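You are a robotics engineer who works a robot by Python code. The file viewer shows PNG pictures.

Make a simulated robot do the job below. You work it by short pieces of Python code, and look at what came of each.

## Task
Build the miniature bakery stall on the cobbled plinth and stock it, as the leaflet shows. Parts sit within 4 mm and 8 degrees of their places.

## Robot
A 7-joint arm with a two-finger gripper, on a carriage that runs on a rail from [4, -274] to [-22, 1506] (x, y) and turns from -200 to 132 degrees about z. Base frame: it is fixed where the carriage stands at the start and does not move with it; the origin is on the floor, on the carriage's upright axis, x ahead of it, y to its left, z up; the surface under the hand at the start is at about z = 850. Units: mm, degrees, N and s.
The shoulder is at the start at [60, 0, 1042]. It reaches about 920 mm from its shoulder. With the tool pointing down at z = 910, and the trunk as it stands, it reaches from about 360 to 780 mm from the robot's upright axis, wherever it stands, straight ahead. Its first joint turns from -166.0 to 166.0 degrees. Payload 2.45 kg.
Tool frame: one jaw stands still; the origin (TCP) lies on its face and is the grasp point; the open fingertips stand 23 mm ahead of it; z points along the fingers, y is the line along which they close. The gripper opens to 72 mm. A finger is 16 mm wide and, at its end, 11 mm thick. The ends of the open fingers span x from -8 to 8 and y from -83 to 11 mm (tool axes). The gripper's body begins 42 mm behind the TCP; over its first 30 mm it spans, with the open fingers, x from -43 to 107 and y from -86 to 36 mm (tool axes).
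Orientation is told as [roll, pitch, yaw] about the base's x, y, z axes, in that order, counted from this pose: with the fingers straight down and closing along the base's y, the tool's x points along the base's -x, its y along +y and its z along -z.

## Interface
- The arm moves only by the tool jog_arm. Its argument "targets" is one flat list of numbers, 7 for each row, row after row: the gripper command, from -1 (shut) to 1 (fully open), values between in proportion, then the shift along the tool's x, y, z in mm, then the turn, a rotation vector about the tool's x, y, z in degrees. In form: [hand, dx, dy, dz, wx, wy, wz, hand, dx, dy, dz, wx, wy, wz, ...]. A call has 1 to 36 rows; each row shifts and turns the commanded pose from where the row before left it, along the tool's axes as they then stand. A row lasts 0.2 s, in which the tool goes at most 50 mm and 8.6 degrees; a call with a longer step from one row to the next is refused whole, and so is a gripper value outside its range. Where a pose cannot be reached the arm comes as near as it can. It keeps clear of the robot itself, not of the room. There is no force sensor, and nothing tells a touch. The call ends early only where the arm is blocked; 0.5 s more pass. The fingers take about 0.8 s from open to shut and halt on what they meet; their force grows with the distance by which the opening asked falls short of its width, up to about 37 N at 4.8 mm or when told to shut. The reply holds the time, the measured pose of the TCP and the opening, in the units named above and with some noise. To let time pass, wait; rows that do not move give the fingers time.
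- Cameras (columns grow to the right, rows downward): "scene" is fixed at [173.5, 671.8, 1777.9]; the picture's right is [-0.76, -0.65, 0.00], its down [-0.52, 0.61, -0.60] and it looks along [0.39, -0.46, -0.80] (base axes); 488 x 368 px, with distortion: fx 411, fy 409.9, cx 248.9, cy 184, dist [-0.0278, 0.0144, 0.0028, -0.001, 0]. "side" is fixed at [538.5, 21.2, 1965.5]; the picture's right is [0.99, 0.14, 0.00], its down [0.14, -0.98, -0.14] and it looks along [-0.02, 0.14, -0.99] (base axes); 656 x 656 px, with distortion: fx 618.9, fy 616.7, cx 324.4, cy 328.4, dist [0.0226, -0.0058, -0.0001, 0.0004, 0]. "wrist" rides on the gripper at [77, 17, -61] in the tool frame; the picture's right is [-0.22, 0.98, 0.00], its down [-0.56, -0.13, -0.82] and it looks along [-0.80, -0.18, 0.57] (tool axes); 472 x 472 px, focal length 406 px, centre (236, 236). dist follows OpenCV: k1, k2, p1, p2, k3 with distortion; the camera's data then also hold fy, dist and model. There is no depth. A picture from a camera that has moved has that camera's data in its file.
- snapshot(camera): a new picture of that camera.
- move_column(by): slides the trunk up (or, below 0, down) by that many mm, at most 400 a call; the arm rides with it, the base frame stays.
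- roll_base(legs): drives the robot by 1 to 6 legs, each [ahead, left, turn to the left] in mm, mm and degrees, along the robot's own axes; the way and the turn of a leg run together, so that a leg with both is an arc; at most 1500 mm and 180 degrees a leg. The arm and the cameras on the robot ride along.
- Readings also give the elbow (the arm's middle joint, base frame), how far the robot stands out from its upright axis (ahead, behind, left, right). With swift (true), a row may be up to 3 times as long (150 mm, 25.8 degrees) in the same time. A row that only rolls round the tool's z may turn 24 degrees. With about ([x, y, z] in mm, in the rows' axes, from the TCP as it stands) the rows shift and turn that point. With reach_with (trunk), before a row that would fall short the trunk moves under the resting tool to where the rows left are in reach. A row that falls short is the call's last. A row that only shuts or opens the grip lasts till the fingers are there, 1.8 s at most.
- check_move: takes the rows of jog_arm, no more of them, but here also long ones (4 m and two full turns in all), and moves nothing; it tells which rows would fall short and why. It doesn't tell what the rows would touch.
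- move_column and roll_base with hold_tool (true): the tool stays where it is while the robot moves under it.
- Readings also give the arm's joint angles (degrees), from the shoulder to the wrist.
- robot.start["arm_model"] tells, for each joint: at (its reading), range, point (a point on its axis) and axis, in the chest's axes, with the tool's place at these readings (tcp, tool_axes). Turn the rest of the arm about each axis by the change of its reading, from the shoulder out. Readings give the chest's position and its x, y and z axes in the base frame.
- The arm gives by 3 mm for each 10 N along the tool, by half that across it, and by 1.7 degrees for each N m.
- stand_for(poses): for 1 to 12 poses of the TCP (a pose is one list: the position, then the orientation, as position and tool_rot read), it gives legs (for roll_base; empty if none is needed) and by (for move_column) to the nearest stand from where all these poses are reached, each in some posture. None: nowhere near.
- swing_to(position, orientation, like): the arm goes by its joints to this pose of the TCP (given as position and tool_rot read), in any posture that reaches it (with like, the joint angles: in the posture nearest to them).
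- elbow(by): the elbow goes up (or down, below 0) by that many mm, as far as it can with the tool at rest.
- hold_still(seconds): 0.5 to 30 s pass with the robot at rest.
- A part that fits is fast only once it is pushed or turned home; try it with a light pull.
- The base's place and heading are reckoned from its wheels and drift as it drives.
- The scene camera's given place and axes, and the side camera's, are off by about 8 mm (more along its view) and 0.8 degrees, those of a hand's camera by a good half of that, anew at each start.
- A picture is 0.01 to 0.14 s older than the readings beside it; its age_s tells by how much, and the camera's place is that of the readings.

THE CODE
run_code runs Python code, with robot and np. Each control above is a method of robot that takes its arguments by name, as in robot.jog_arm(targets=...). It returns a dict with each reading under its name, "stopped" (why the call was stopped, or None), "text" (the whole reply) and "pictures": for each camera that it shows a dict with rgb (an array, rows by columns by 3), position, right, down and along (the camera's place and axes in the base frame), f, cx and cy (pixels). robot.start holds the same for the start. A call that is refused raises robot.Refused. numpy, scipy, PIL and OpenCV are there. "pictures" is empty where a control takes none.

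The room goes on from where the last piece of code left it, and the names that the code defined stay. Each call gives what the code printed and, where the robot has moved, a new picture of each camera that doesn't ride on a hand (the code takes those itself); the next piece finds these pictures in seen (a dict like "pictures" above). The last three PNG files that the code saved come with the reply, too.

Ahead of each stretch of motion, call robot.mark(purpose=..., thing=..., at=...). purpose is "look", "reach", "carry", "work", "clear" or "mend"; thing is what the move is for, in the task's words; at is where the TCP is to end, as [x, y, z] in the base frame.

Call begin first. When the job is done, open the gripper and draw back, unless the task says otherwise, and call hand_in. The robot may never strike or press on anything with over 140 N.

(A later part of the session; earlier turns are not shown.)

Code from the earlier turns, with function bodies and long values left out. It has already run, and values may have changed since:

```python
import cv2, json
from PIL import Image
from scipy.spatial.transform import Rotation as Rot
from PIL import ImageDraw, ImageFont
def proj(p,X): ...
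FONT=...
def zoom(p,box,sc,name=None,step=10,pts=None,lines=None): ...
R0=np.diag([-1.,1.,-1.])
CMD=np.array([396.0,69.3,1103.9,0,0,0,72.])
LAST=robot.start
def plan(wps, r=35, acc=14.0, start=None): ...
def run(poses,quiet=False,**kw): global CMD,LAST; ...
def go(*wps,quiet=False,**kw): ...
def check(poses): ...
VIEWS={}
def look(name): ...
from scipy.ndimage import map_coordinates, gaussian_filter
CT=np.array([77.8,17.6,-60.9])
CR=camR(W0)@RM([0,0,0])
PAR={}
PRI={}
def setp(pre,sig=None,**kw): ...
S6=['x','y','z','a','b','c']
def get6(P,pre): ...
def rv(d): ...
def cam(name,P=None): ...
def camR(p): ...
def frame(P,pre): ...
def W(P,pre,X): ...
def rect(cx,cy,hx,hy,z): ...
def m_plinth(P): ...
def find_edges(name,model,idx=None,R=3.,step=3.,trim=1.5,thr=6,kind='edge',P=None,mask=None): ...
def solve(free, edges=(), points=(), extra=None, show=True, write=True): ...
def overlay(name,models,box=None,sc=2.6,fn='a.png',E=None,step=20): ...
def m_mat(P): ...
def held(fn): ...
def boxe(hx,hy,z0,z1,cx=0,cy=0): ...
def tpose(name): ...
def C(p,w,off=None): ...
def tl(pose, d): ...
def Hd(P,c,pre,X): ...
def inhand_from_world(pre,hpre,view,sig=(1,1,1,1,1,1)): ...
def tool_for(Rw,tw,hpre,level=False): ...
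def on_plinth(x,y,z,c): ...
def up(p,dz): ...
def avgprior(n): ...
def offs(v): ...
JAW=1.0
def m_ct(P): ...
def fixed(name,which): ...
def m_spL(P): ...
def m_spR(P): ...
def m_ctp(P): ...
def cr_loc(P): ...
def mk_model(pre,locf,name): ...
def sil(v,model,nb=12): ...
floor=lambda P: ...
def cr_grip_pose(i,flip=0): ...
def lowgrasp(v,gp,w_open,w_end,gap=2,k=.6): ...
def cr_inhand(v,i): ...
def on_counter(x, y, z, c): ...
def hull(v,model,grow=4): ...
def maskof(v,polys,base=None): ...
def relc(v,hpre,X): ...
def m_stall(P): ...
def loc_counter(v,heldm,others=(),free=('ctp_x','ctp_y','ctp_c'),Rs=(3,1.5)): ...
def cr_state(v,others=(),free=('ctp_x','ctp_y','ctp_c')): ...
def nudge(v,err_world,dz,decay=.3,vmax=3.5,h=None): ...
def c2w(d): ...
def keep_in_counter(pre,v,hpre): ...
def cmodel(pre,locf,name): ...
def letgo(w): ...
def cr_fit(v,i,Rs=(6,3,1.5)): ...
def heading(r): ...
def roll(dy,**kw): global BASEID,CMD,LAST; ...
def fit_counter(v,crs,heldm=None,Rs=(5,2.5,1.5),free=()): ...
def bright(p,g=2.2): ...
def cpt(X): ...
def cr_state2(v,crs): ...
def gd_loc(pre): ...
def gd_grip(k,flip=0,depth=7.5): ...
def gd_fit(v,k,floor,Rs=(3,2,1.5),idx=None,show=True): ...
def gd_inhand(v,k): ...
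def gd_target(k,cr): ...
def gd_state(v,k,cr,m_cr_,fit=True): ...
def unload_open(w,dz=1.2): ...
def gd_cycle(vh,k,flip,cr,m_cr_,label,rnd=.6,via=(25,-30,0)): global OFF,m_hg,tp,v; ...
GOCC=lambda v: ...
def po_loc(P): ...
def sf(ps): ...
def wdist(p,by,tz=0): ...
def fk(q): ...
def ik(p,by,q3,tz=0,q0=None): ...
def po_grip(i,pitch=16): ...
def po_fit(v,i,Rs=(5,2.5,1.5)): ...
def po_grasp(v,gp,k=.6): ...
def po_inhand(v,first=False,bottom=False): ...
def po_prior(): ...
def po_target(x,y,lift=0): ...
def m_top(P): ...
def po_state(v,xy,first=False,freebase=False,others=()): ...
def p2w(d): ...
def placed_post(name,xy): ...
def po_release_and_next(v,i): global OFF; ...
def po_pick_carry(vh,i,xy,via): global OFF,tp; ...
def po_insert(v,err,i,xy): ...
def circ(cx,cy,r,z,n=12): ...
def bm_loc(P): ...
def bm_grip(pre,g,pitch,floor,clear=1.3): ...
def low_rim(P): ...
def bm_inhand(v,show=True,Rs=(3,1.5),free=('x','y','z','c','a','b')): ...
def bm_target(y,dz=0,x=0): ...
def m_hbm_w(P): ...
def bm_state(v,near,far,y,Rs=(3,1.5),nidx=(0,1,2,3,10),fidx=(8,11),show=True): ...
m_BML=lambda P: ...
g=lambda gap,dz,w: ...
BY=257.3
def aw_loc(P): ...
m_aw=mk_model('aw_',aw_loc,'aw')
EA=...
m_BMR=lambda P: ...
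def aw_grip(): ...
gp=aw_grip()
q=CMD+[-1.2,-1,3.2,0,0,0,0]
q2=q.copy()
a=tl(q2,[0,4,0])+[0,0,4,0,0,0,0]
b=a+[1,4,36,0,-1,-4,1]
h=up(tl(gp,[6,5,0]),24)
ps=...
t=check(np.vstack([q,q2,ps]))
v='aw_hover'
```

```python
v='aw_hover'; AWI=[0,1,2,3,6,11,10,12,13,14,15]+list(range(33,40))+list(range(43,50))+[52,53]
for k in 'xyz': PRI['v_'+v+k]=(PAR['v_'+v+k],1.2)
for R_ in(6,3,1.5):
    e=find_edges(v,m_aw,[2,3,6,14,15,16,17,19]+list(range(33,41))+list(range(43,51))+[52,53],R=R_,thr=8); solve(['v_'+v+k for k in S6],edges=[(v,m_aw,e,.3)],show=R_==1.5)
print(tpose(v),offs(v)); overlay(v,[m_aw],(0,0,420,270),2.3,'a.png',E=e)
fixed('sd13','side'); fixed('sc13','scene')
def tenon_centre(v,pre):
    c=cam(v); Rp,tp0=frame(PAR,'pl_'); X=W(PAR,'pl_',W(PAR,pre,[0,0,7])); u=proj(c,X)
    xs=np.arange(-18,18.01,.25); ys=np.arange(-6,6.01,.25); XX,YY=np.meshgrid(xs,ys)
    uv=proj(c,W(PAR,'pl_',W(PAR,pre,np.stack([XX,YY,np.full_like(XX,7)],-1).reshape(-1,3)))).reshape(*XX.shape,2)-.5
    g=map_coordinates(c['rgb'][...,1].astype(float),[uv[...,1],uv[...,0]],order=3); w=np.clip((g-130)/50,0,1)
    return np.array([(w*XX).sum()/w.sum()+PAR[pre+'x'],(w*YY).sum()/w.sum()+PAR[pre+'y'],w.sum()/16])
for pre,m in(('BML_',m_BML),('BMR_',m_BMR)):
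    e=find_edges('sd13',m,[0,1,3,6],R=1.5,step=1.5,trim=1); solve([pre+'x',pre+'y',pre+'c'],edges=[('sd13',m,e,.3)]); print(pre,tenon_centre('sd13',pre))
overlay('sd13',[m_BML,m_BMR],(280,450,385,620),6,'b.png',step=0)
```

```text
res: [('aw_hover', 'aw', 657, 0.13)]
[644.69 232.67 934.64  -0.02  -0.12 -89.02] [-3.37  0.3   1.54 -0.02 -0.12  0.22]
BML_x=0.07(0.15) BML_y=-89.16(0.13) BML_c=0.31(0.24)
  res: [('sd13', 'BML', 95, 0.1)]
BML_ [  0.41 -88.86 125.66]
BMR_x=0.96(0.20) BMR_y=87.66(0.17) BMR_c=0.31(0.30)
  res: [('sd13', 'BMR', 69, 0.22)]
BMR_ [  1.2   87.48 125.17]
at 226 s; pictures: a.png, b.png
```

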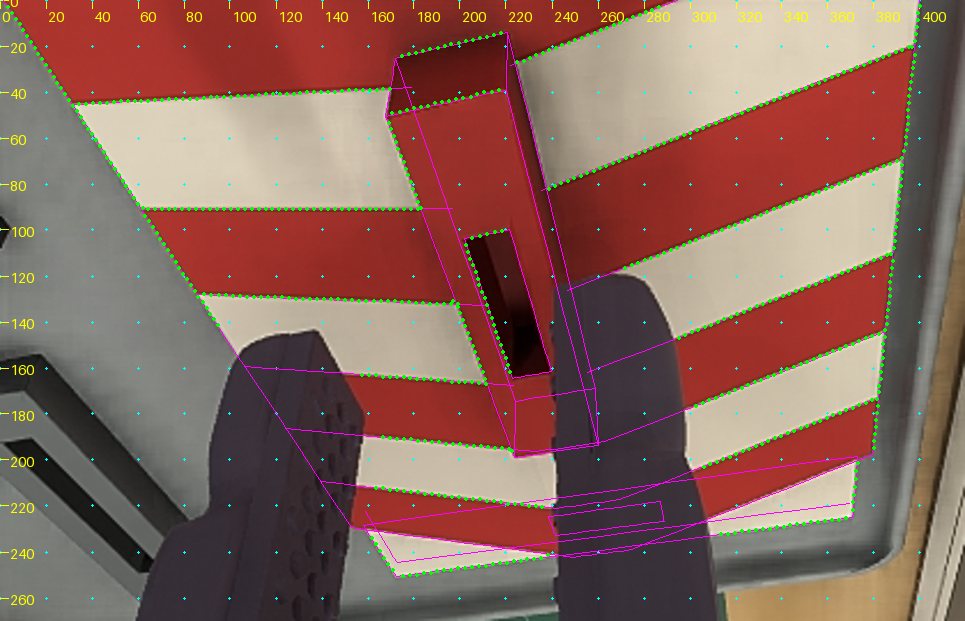

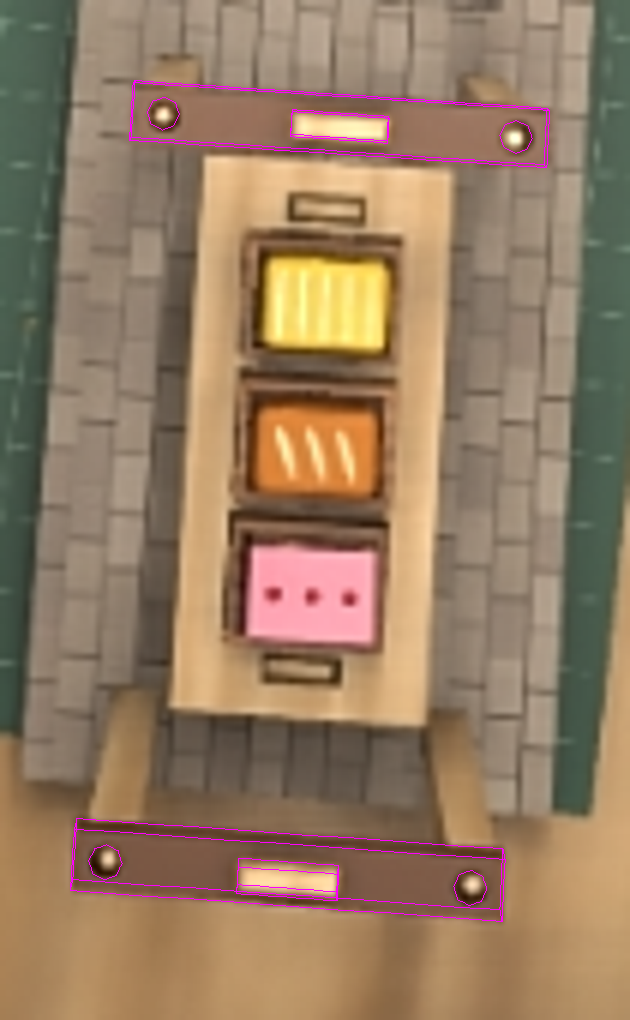

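```python
v='aw_hover'; gp=aw_grip()
off=offs(v)*.8; g=lambda gap,dz,w:C(up(tl(gp,[0,gap,0]),dz),w,off)
ps=plan([(g(3.5,15,26),12,4),(g(2.5,4,24),11,2),(g(.4,0,22),5)]); q=ps[-1].copy(); q[6]=5
robot.mark(purpose='reach',thing='awning',at=list(map(float,gp[:3])))
run(np.vstack([ps,q]))
v='aw_grip'; look(v); avgprior(v); print(offs(v),LAST['width'])
inhand_from_world('aw_','haw_',v)
m_haw=held(lambda P,c:Hd(P,c,'haw_',aw_loc(P))); m_haw.__name__='haw'
def aw_inhand(v,Rs=(3,1.5),show=True):
    mk=maskof(v,[])
    for R_ in Rs:
        e=find_edges(v,m_haw,[2,3,6,14,15]+list(range(33,41))+list(range(43,51))+[52,53],R=R_,thr=6,mask=mk); solve(['haw_*'],edges=[(v,m_haw,e,.3)],show=show and R_==Rs[-1])
    return e
e=aw_inhand(v,(6,3,1.5))
overlay(v,[m_haw],None,2,'a.png',E=e)
```

```text
t 228.0 rows 4 meas [642.  225.  911.1  -0.1   0.1 -88.9  13.2] meas-cmd [-4.25 -1.06  2.43 -0.12  0.01  0.52  8.2 ]
aw_grip cam in tool [ 76.59  17.26 -61.5 ] age 0.022
[-4.45 -1.07  2.85 -0.06 -0.13  0.46] 13.2
haw_ [ -1.29  -4.61 -42.63  -0.03  -0.02  89.72]
haw_x=-0.95(0.05) haw_y=-6.22(0.02) haw_z=-42.11(0.05) haw_a=0.01(0.04) haw_b=-0.10(0.03) haw_c=89.83(0.03)
  res: [('aw_grip', 'haw', 588, 0.12)]
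at 228 s; pictures: scene, side, a.png
```

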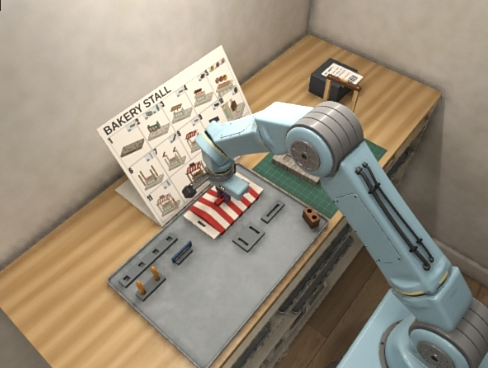

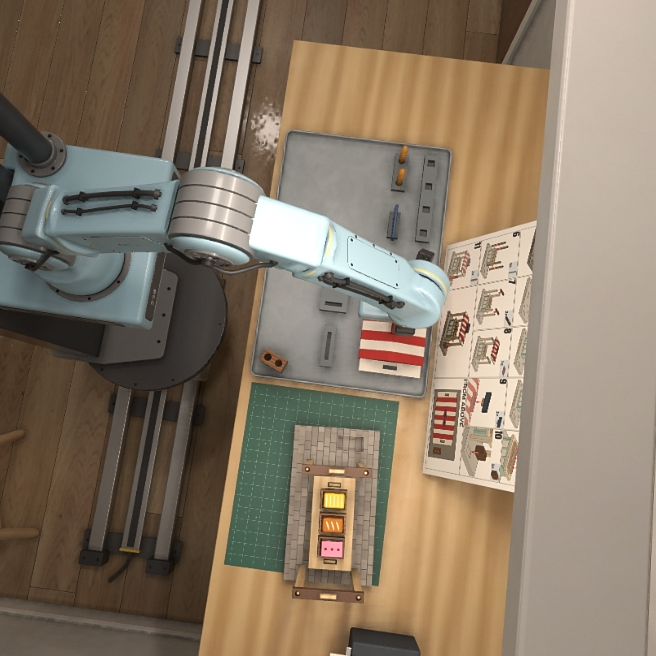

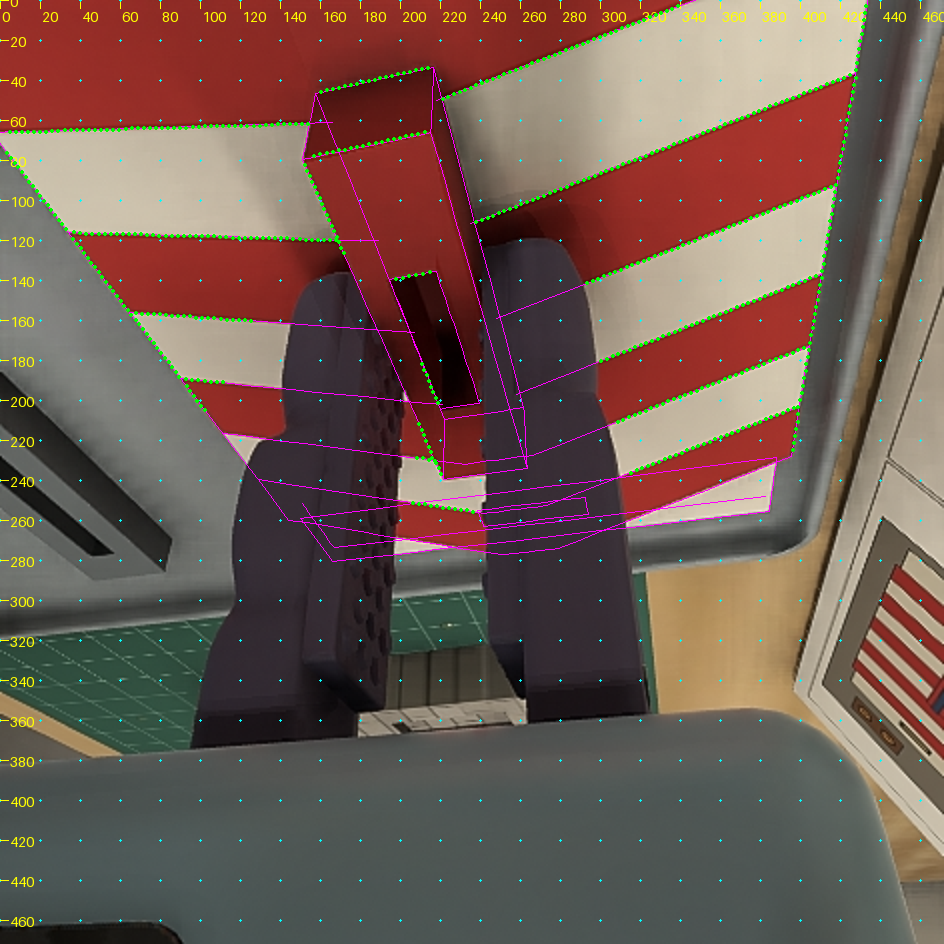

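```python
def aw_target(dz=0,y=0): return tool_for(*on_plinth(.2,-.1+y,161.6+dz,-.25),'haw_')
tp=aw_target(); print(tp); OFF=np.array([-2,0,1.5,0,0,.3])
ps=plan([(up(CMD,18),11,8),(CMD+[-18,-25,110,0,0,1,0],36,45),(C(aw_target(40,215),5),42,50),(C(aw_target(32,28),5),38,18),(C(aw_target(18),5),12,3),(C(aw_target(12.5),5),6)])
t=check(ps); print(len(ps),max(wdist(p,BY) for p in ps),t); print(np.round(ps[:,:3],0).tolist())
assert 'every row' in t
robot.mark(purpose='carry',thing='awning',at=list(map(float,tp[:3]))); run(ps)
v='aw_over'; look(v); avgprior(v); print(offs(v))
e=aw_inhand(v)
overlay(v,[m_haw,m_plinth,m_mat],None,2,'a.png',E=e)
fixed('sd14','side'); fixed('sc14','scene'); CURV=v
def m_haw_w(P): return Hd(P,cam(CURV,P),'haw_',aw_loc(P))
overlay('sd14',[m_haw_w,m_BML,m_BMR],(270,440,400,630),5,'b.png',step=0); overlay('sc14',[m_haw_w,m_BML,m_BMR],(270,45,380,140),9,'c.png',step=0)
```

```text
[ 577.82 -133.74 1076.12   -0.1    -0.01  -85.67]
17 692.5648052912113 every row is in reach
[[646.0, 226.0, 918.0], [645.0, 224.0, 933.0], [640.0, 217.0, 961.0], [632.0, 207.0, 994.0], [622.0, 188.0, 1025.0], [607.0, 161.0, 1050.0], [591.0, 132.0, 1074.0], [576.0, 102.0, 1096.0], [568.0, 66.0, 1110.0], [567.0, 29.0, 1112.0], [570.0, -8.0, 1111.0], [573.0, -44.0, 1109.0], [576.0, -81.0, 1108.0], [578.0, -108.0, 1104.0], [579.0, -122.0, 1098.0], [580.0, -132.0, 1093.0], [580.0, -134.0, 1087.0]]
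t 231.8 rows 17 meas [ 578.  -134.6 1089.9    0.1   -0.1  -85.5   13.2] meas-cmd [-1.82 -0.86  2.78  0.2  -0.09  0.47  8.2 ]
aw_over cam in tool [ 78.12  16.9  -60.91] age 0.025
[-2.16 -0.09  2.85  0.24 -0.17  0.48]
haw_x=-0.99(0.05) haw_y=-6.20(0.02) haw_z=-42.10(0.05) haw_a=0.03(0.04) haw_b=-0.09(0.03) haw_c=89.85(0.03)
  res: [('aw_over', 'haw', 589, 0.13)]
at 232 s; pictures: scene, side, a.png, b.png, c.png
```

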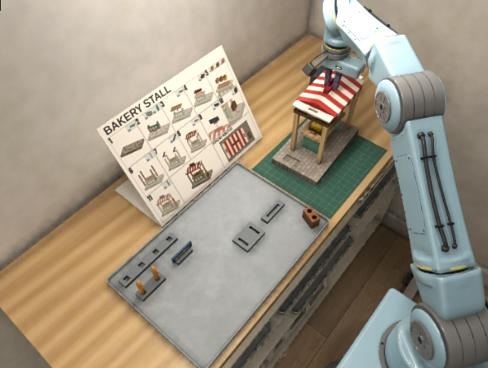

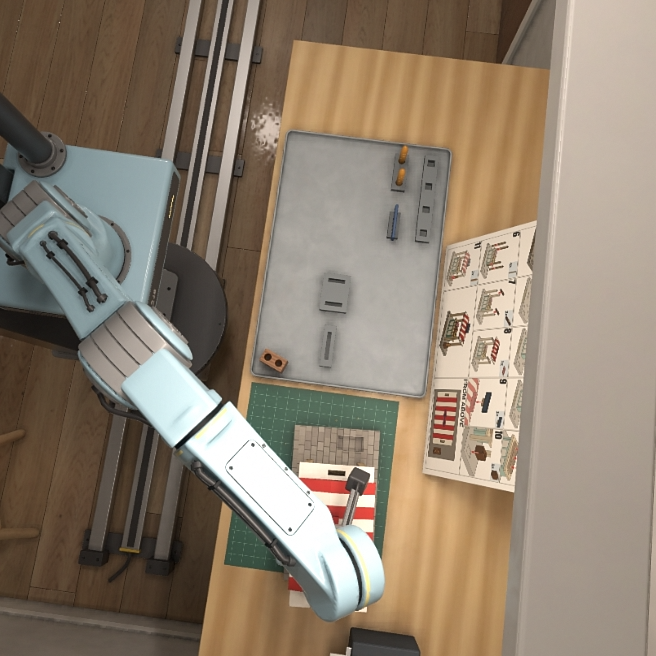

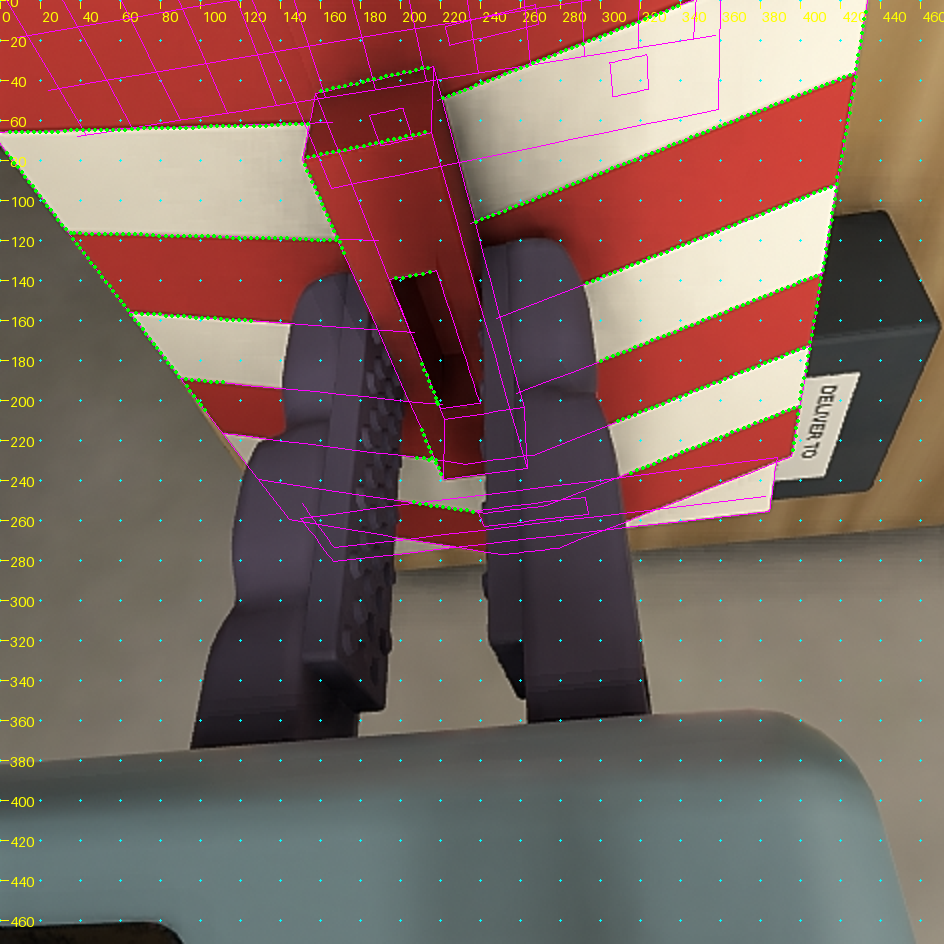

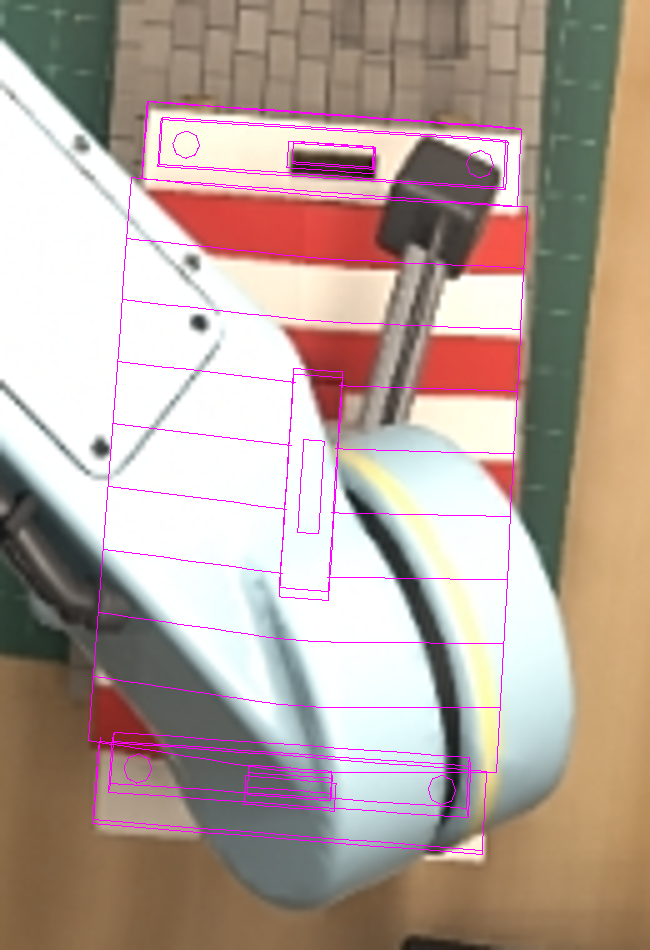

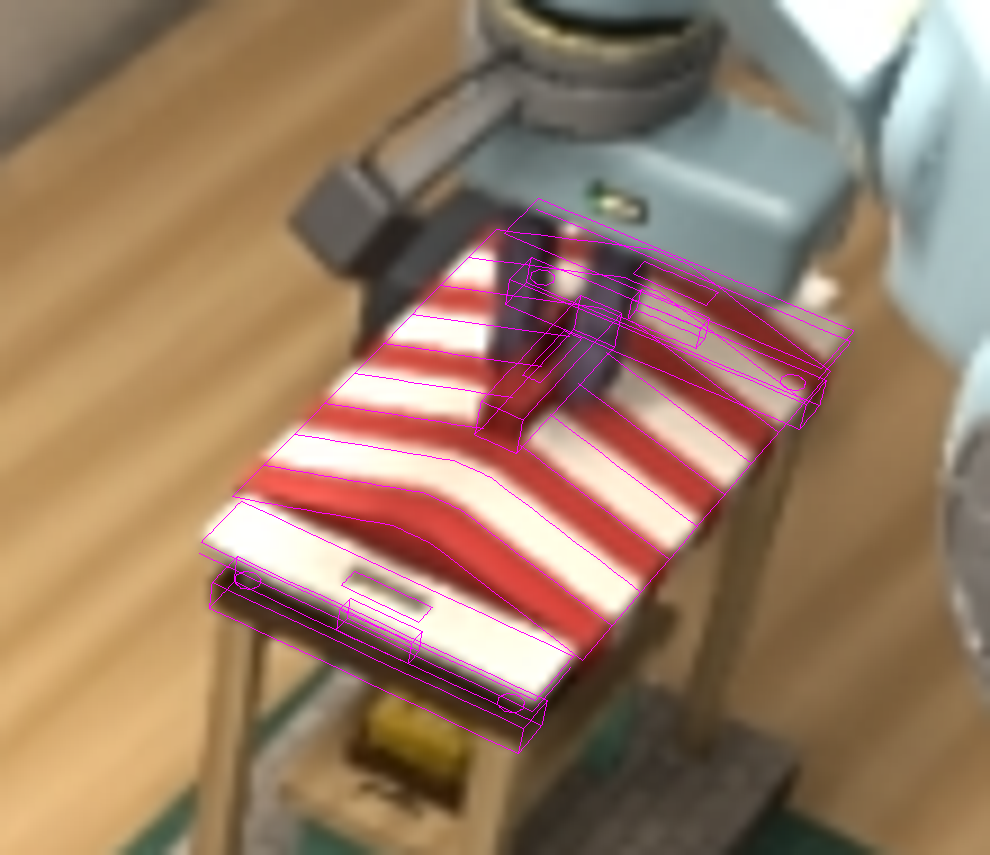

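```python
def morereads(v,n=8):
    """average several readings of the standing hand into the view's prior"""
    p=VIEWS[v]; Rt0=camR(p).T@CR; pt0=p['position']-Rt0@CT; D=[np.zeros(6)]
    for i in range(n):
        r=robot.snapshot(camera='wrist'); s=r['pictures']['wrist']; Rt=camR(s).T@CR; pt=s['position']-Rt@CT
        D.append(np.r_[pt-pt0,np.degrees(Rot.from_matrix(Rt@Rt0.T).as_rotvec())])
    D=np.array(D); print('reads sd',D.std(0),'mean',D.mean(0),'was',get6(PAR,'v_'+v)); return D.mean(0)
d=morereads(v)
def aw_fixed(v,sd,show=True):
    c=cam(v); Rh,th=frame(PAR,'haw_'); Rw=c['Rt']@R0@Rh; X=Hd(PAR,c,'haw_',[0,0,0]); Rp,tp0=frame(PAR,'pl_'); Rl=Rp.T@Rw; x=(X-tp0)@Rp
    yaw=np.degrees(np.arctan2(Rl[1,0],Rl[0,0])); ab=np.degrees(Rot.from_matrix(rv([0,0,-yaw])@Rl).as_rotvec())
    print('by arm',x,'yaw',yaw,'tilt',ab[:2])
    setp('AW_',x=(x[0],3),y=(x[1],3),z=(x[2],.3),a=(ab[0],.1),b=(ab[1],.1),c=(yaw,1))
    mk=np.zeros((656,656),np.uint8); cv2.fillPoly(mk,[np.int32([[270,440],[300,476],[335,508],[343,478],[352,464],[372,468],[372,490],[358,500],[356,520],[380,535],[390,580],[380,602],[356,610],[335,628],[312,615],[296,580],[270,560]])],1)
    for R_ in(2.5,1.5):
        e=find_edges(sd,m_AW,[16,17,19,21,22,23,28,29,30,31,40,41,47,48,49,50,51,53,52],R=R_,step=1.5,trim=1,mask=mk,thr=10); solve(['AW_*'],edges=[(sd,m_AW,e,.3)],show=R_==1.5)
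    return e
m_AW=lambda P:W(P,'pl_',W(P,'AW_',aw_loc(P))); m_AW.__name__='AW'
e=aw_fixed(v,'sd14'); overlay('sd14',[m_AW],(270,440,400,630),5,'b.png',step=0,E=e)
```

```text
reads sd [0. 0. 0. 0. 0. 0.] mean [0. 0. 0. 0. 0. 0.] was [ 0.23 -0.21 -0.07  0.03  0.02 -0.01]
by arm [  0.23  -0.29 175.44] yaw -0.04275417112600149 tilt [-0.14 -0.22]
AW_x=0.89(0.09) AW_y=-2.36(0.07) AW_z=175.42(0.28) AW_a=-0.14(0.09) AW_b=-0.22(0.10) AW_c=-0.02(0.05)
  res: [('sd14', 'AW', 171, 0.13)]
at 232 s; pictures: b.png
```

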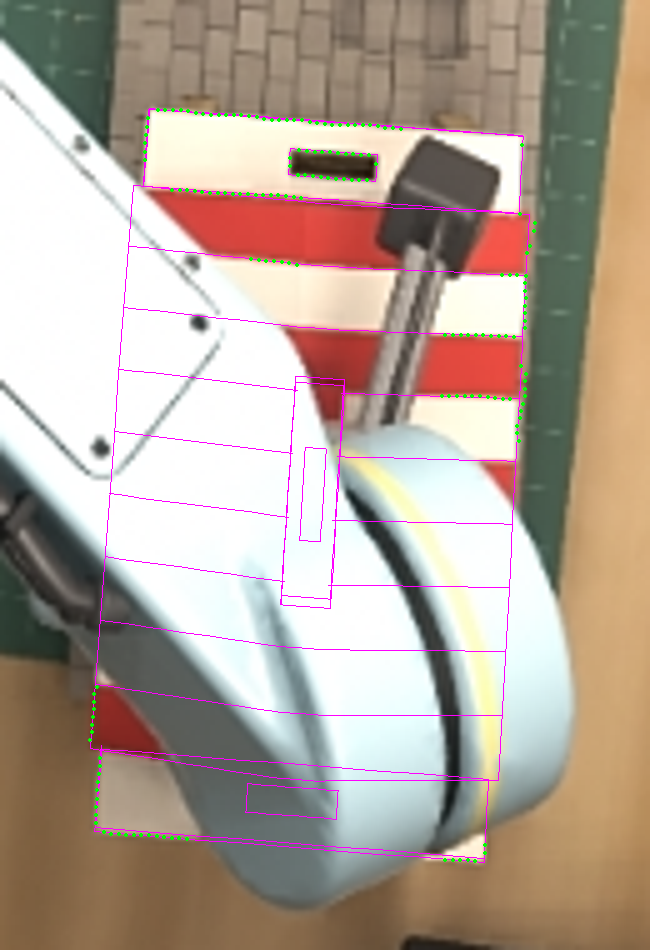

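```python
keep=dict(PAR)
for pre,m,idx in(('BMR_',m_BMR,[0,1,3,6,7,10,11]),('BML_',m_BML,[0,1,3,6,7])):
    for R_ in(2,1.5):
        e=find_edges('sc13',m,idx,R=R_,step=1.5,trim=1,thr=8); solve([pre+'x',pre+'y'],edges=[('sc13',m,e,.3)],show=R_==1.5)
    if pre=='BMR_': eR=e
i1=overlay('sc13',[m_BML,m_BMR],(270,45,380,140),9,'a.png',step=0,E=np.vstack([eR,e]))
mk=np.zeros((368,488),np.uint8); cv2.fillPoly(mk,[np.int32([[322,60],[365,60],[364,76],[358,80],[342,75],[341,92],[330,92],[322,88]])],1)
setp('AW_',x=(0,3),y=(0,3),z=(175.44,.01))
for R_ in(2,1.5):
    e=find_edges('sc14',m_AW,[21,22,23,28,30,52,53]+list(range(34,41))+list(range(46,51)),R=R_,step=1.5,trim=1,mask=mk,thr=10); solve(['AW_x','AW_y'],edges=[('sc14',m_AW,e,.3)],show=R_==1.5)
overlay('sc14',[m_AW],(270,45,380,140),9,'c.png',step=0,E=e)
PAR.update(keep)
```

```text
BMR_x=0.02(1.50) BMR_y=84.85(0.55)
  res: [('sc13', 'BMR', 15, 0.57)]
BML_x=-0.53(0.60) BML_y=-90.26(0.43)
  res: [('sc13', 'BML', 41, 0.18)]
AW_x=1.22(0.24) AW_y=-3.07(0.15)
  res: [('sc14', 'AW', 189, 0.22)]
at 232 s; pictures: a.png, c.png
```

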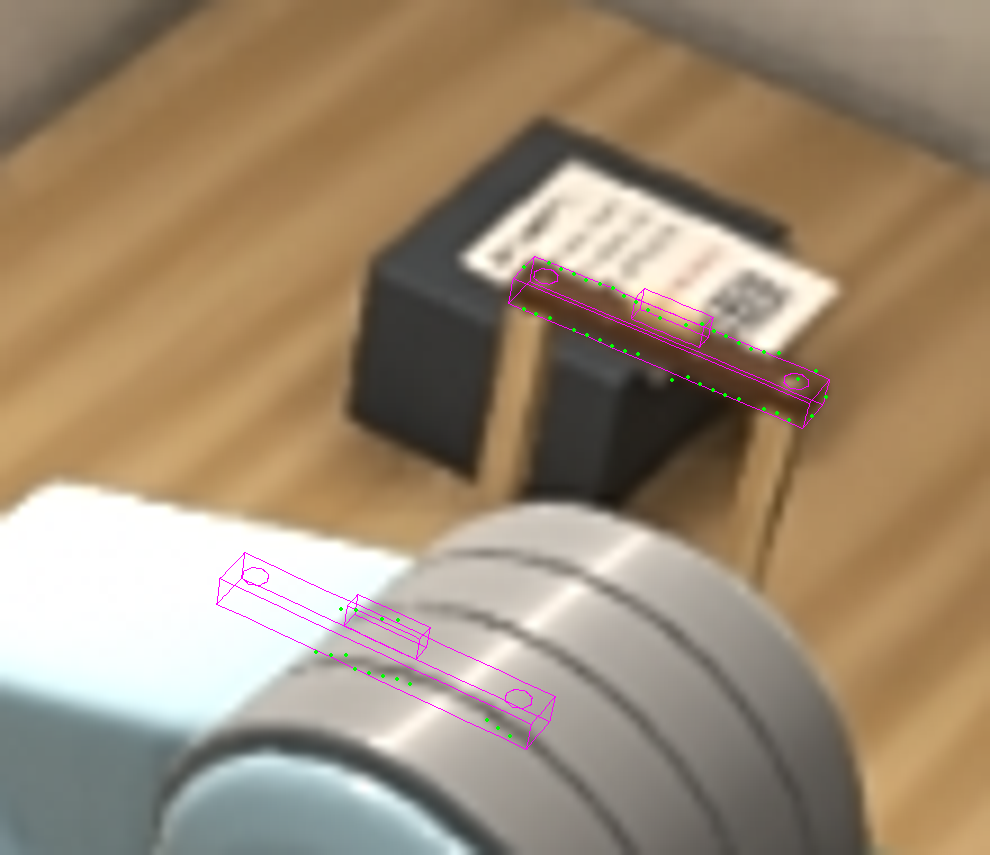

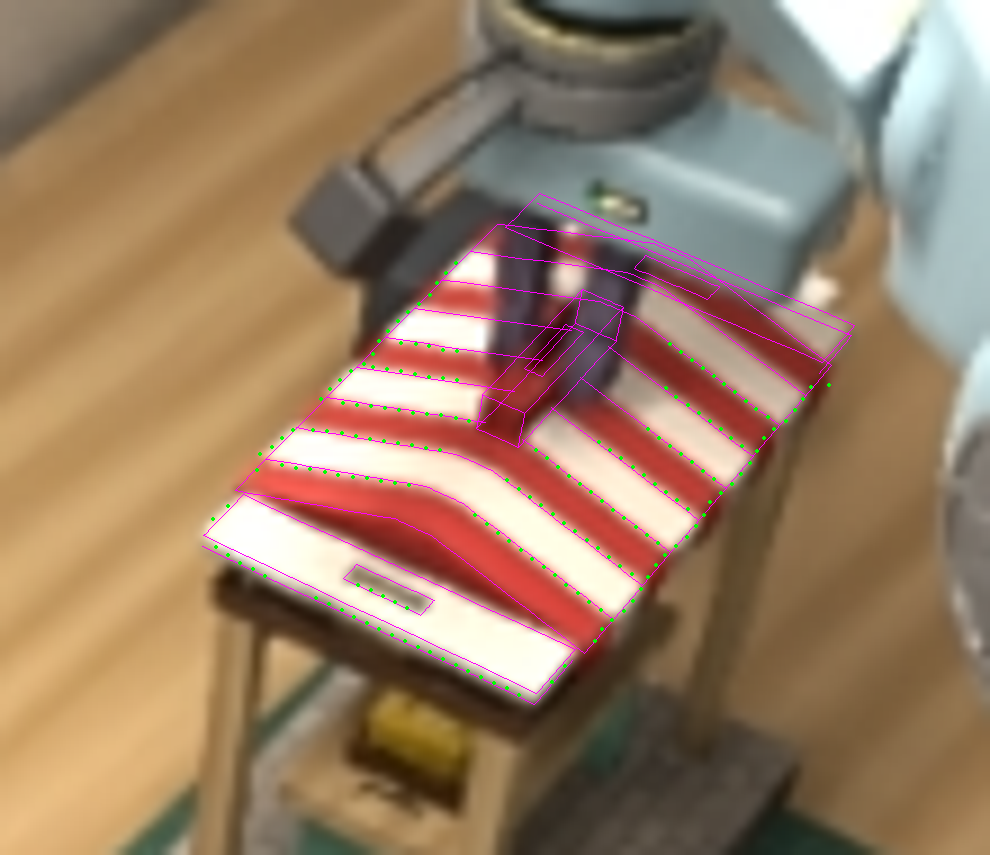

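```python
robot.mark(purpose='work',thing='awning',at=list(map(float,tp[:3])))
q=CMD.copy(); q[:3]+=p2w([-.3,1.5]); q[5]-=.25
go((up(q,-3),3,.5),(up(q,-9),4))
v='aw_in'; look(v); avgprior(v); print(offs(v)); e=aw_inhand(v)
fixed('sd15','side'); fixed('sc15','scene'); e=aw_fixed(v,'sd15')
i1=zoom(VIEWS['sd15'],(295,455,380,490),11,step=0); i2=zoom(VIEWS['sc15'],(285,95,345,135),15.59,step=0)
Image.fromarray(np.vstack([np.array(i1)[:,:935],np.array(i2)[:,:935]])).save('a.png')
```

```text
t 232.7 rows 3 meas [ 578.4 -131.8 1081.5    0.2   -0.2  -85.9   13.2] meas-cmd [-1.01  0.47  3.38  0.3  -0.19  0.32  8.2 ]
aw_in cam in tool [ 77.48  15.71 -60.72] age 0.026
[-2.02  0.93  3.3   0.34 -0.22  0.23]
haw_x=-1.00(0.05) haw_y=-6.20(0.02) haw_z=-42.08(0.05) haw_a=0.03(0.04) haw_b=-0.09(0.03) haw_c=89.85(0.03)
  res: [('aw_in', 'haw', 587, 0.14)]
by arm [  0.24   2.25 166.89] yaw -0.5420807068544371 tilt [-0.19 -0.33]
AW_x=0.07(0.09) AW_y=0.36(0.08) AW_z=166.81(0.28) AW_a=-0.16(0.09) AW_b=-0.34(0.10) AW_c=-0.50(0.05)
  res: [('sd15', 'AW', 179, 0.14)]
at 233 s; pictures: scene, side, a.png
```

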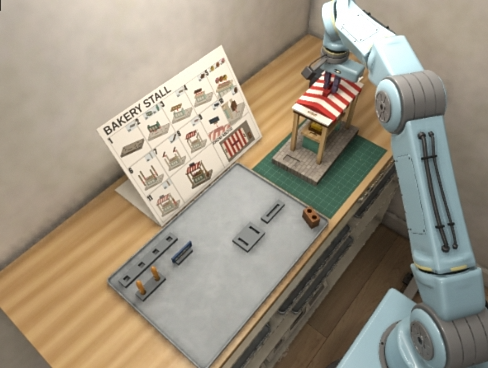

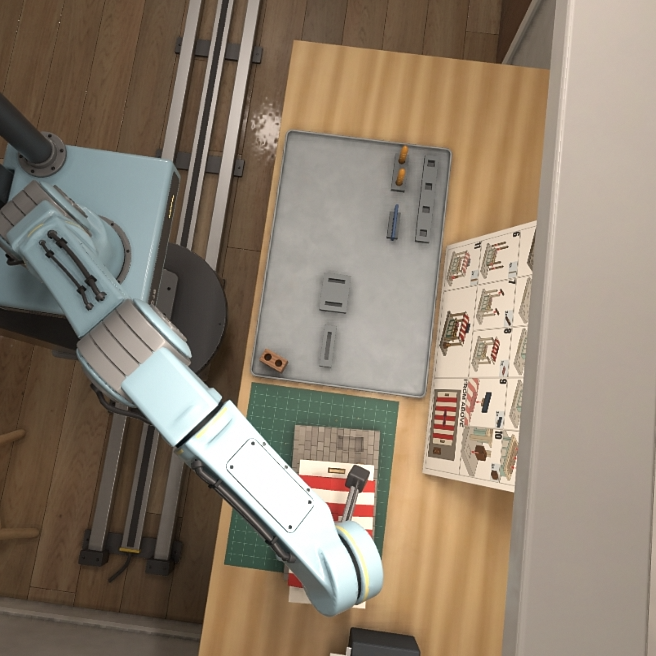

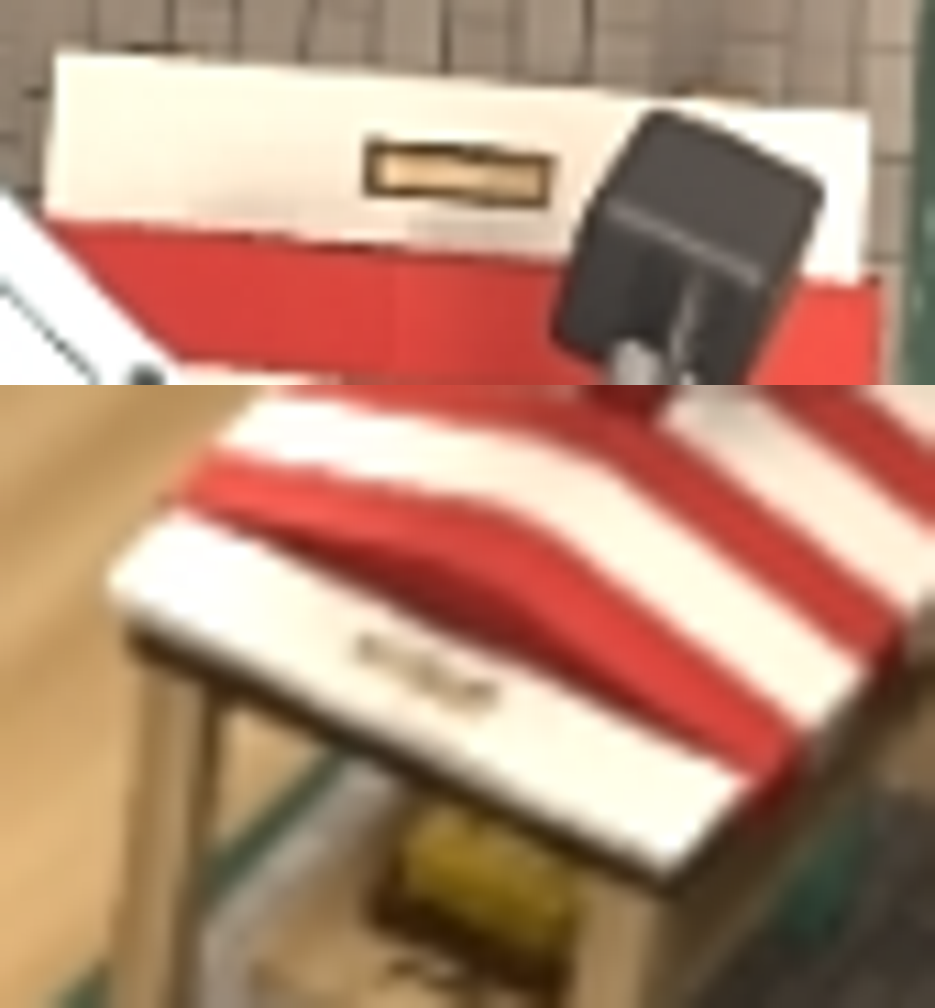

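```python
q=CMD.copy(); q[:3]+=p2w([.4,-.7]); q[2]-=8.6; q[5]+=.1; go((q,4.5))
v='aw_seat'; look(v); avgprior(v); print(offs(v)); e=aw_inhand(v)
fixed('sd16','side'); fixed('sc16','scene'); e=aw_fixed(v,'sd16')
i1=zoom(VIEWS['sd16'],(295,455,380,490),11,step=0); i2=zoom(VIEWS['sc16'],(285,65,375,135),10.39,step=0)
Image.fromarray(np.vstack([np.array(i1)[:,:935],np.array(i2)[:,:935]])).save('a.png')
```

```text
t 233.5 rows 2 meas [ 576.2 -132.2 1077.8    0.2   -0.1  -85.9   13.2] meas-cmd [-3.66  0.74  8.28  0.3  -0.09  0.22  8.2 ]
aw_seat cam in tool [ 77.88  18.63 -60.77] age 0.043
[-3.27  1.49  8.26  0.28 -0.12  0.14]
haw_x=-1.05(0.05) haw_y=-6.26(0.02) haw_z=-42.07(0.05) haw_a=0.15(0.04) haw_b=0.06(0.03) haw_c=89.89(0.03)
  res: [('aw_seat', 'haw', 587, 0.14)]
by arm [ -0.67   2.32 163.26] yaw -0.5007433389447797 tilt [ 0.02 -0.11]
AW_x=-0.40(0.09) AW_y=0.47(0.08) AW_z=163.15(0.29) AW_a=0.04(0.10) AW_b=-0.13(0.10) AW_c=-0.48(0.06)
  res: [('sd16', 'AW', 176, 0.15)]
at 233 s; pictures: scene, side, a.png
```

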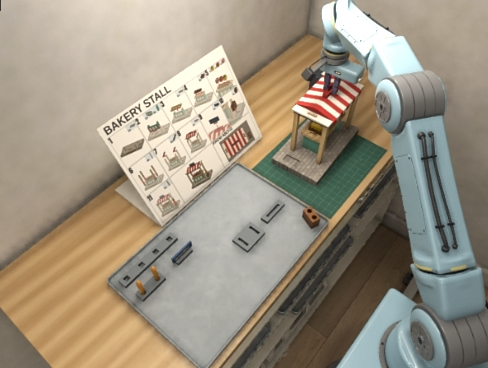

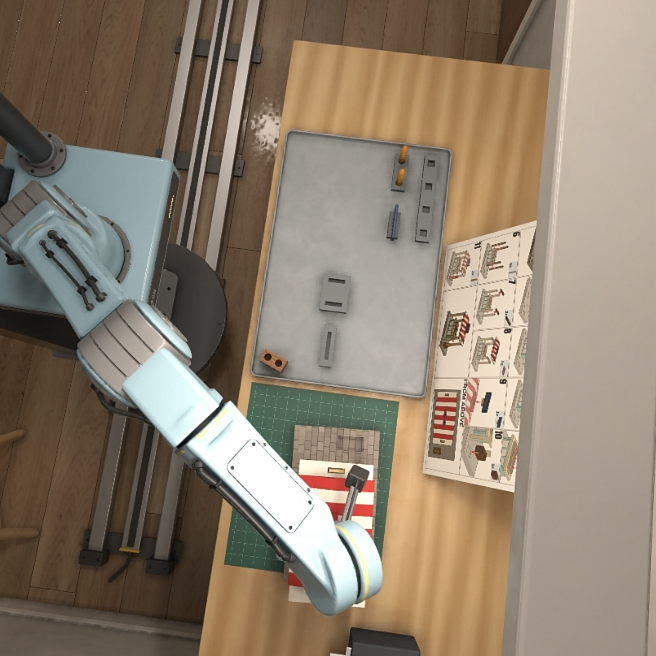

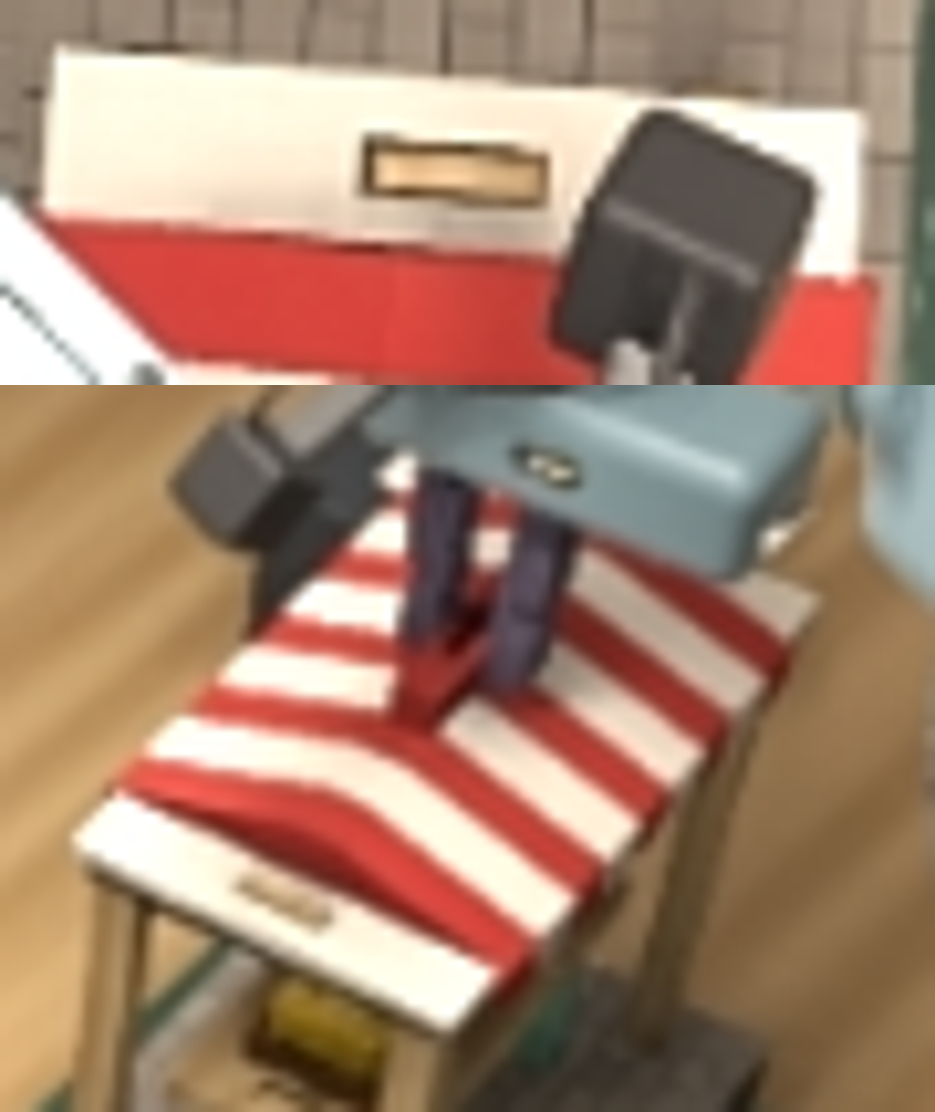

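```python
def views_of(X,maxd=420):
    out=[]
    for n,p in VIEWS.items():
        if 'tcp' not in p: continue
        c=cam(n); d=(X-c['position'])@c['along']
        if d<30 or d>maxd: continue
        u=proj(c,X)
        if 12<u[0]<460 and 12<u[1]<460 and not maskof(n,[])[int(u[1]),int(u[0])]: out.append((round(d),n,u.round(0).tolist()))
    return sorted(out)
def crops(X,size,names,fn,px=330,models=()):
    ims=[]
    for n in names:
        c=cam(n); u=proj(c,X); d=(X-c['position'])@c['along']; r=int(size*c['f']/d)+1; box=(int(u[0])-r,int(u[1])-r,int(u[0])+r,int(u[1])+r)
        im=overlay(n,list(models),box,px/(2*r),None,step=0).resize((px,px)); ImageDraw.Draw(im).text((3,3),n,fill=(255,255,0),font=FONT); ims.append(np.array(im))
    while len(ims)%3: ims.append(ims[0]*0)
    Image.fromarray(np.vstack([np.hstack(ims[i:i+3]) for i in range(0,len(ims),3)])).save(fn)
for X,fn,sz in((np.array([611,407,878.]),'a.png',50),(np.array([430,120,875.]),'b.png',42),(np.array([608,512,895.]),'c.png',60)):
    L=views_of(X); print(L[:14]); crops(X,sz,[l[1] for l in L[:7]]+['sd16','sc16'],fn)
```

```text
[(177, 'b1_grip', [450.0, 336.0]), (194, 'p1_grip', [355.0, 52.0]), (234, 'p1_hover', [339.0, 44.0]), (356, 'roll1', [200.0, 260.0])]
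[(158, 'ye_grip', [459.0, 295.0]), (161, 'ck_hover', [143.0, 237.0]), (173, 'fp_grip', [42.0, 215.0]), (178, 'ye_hover', [424.0, 260.0]), (209, 'fp_hover', [75.0, 139.0]), (295, 'p4_seat', [397.0, 274.0]), (299, 'p4_in', [395.0, 269.0]), (304, 'p4_over2', [393.0, 262.0]), (308, 'p4_over', [394.0, 261.0]), (313, 'cr3_in2', [427.0, 288.0]), (314, 'cr3_in', [429.0, 284.0]), (315, 'cr3_over2', [429.0, 282.0]), (320, 'ye_in', [429.0, 271.0]), (322, 'cr3_over', [429.0, 264.0])]
[(190, 'p3_grip', [370.0, 96.0]), (217, 'p2_grip', [370.0, 174.0]), (224, 'p3_hover', [348.0, 67.0]), (245, 'p1_grip', [366.0, 241.0]), (256, 'p2_hover', [350.0, 148.0]), (284, 'p1_hover', [353.0, 208.0])]
at 233 s; pictures: a.png, b.png, c.png
```

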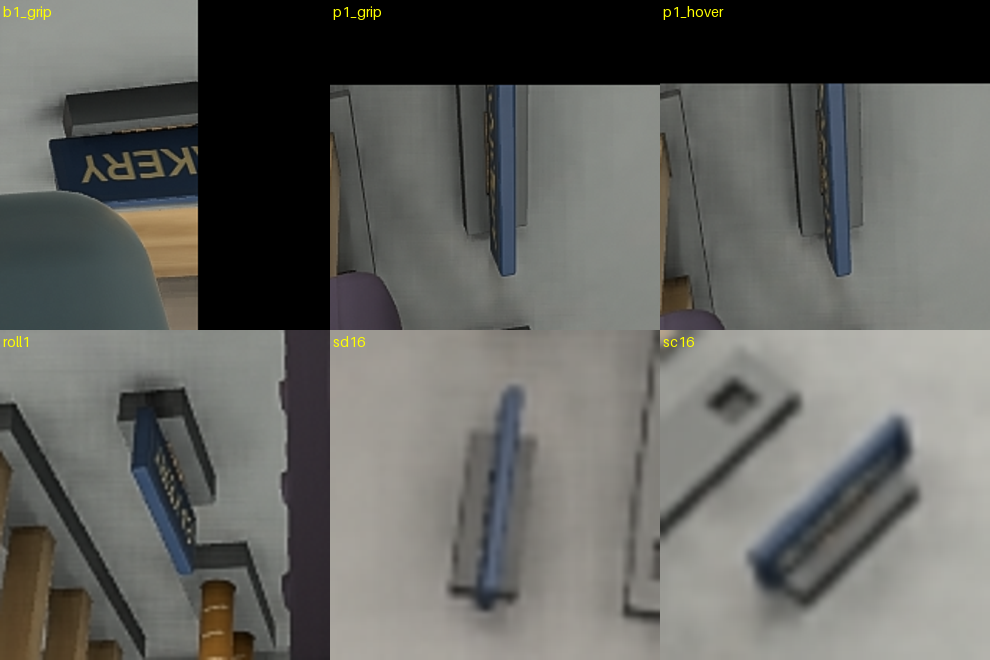

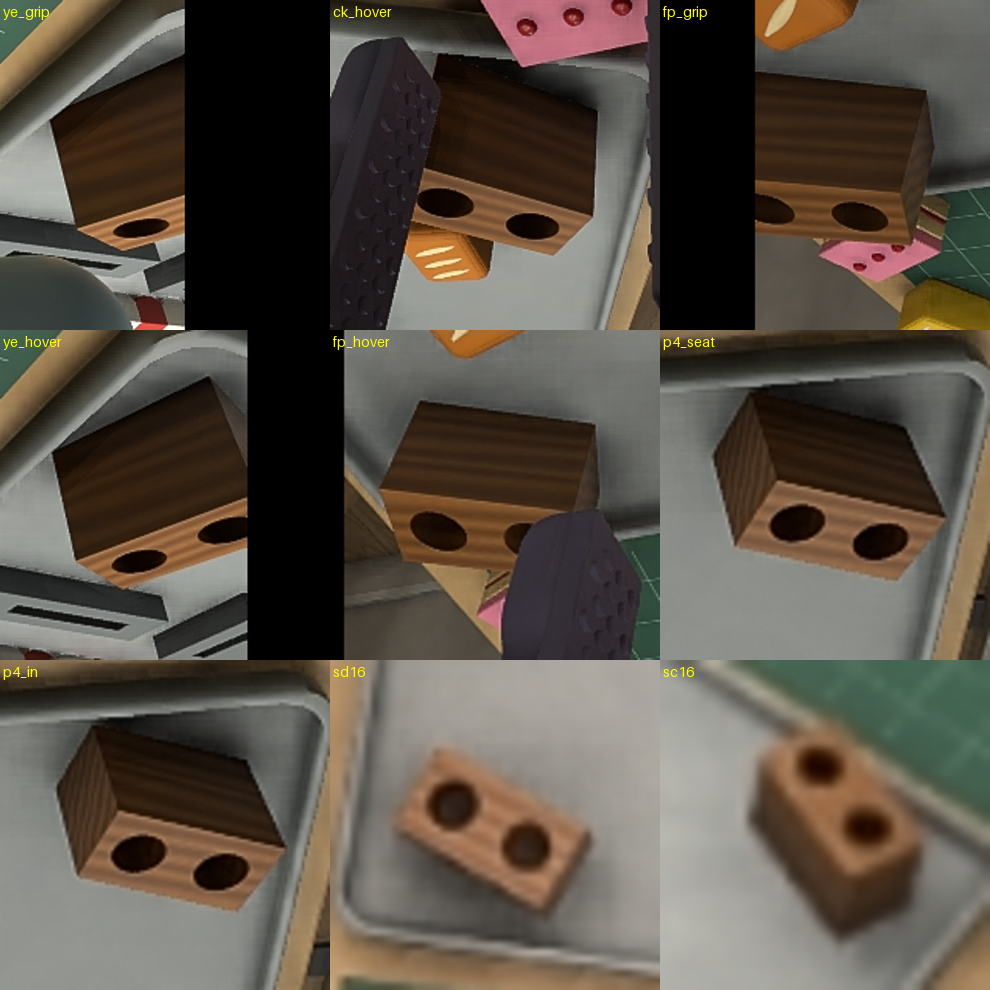

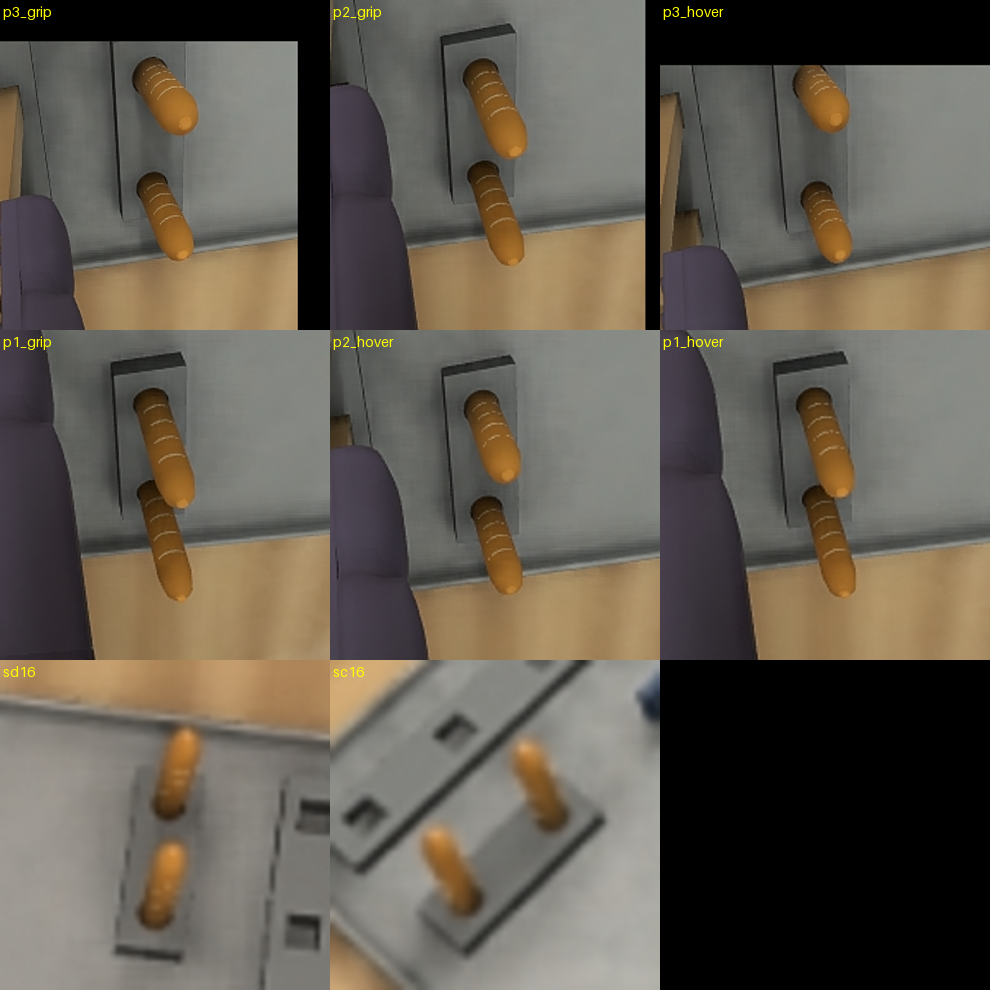

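```python
setp('sg_',x=(610,3),y=(407,3),z=(887,3),c=(90.8,1.5),a=(0,1),b=(0,.2))
setp('sn_',hl=(32,3),hw=(2.5,1),h=(21,3),tl=(12,.3),th=(8,1))
def sg_loc(P):
    g=lambda k:P['sn_'+k]; return boxe(g('hl'),g('hw'),-g('h'),0)+boxe(g('tl'),g('hw'),-g('h')-g('th'),-g('h'))
m_sg=mk_model('sg_',sg_loc,'sg')
NS=['b1_grip','b1_hover','p1_grip','p1_hover','roll1','sd16','sc16']
crops(np.array([611,407,878.]),50,NS,'a.png',models=[m_sg])
```

```text
at 233 s; pictures: a.png
```

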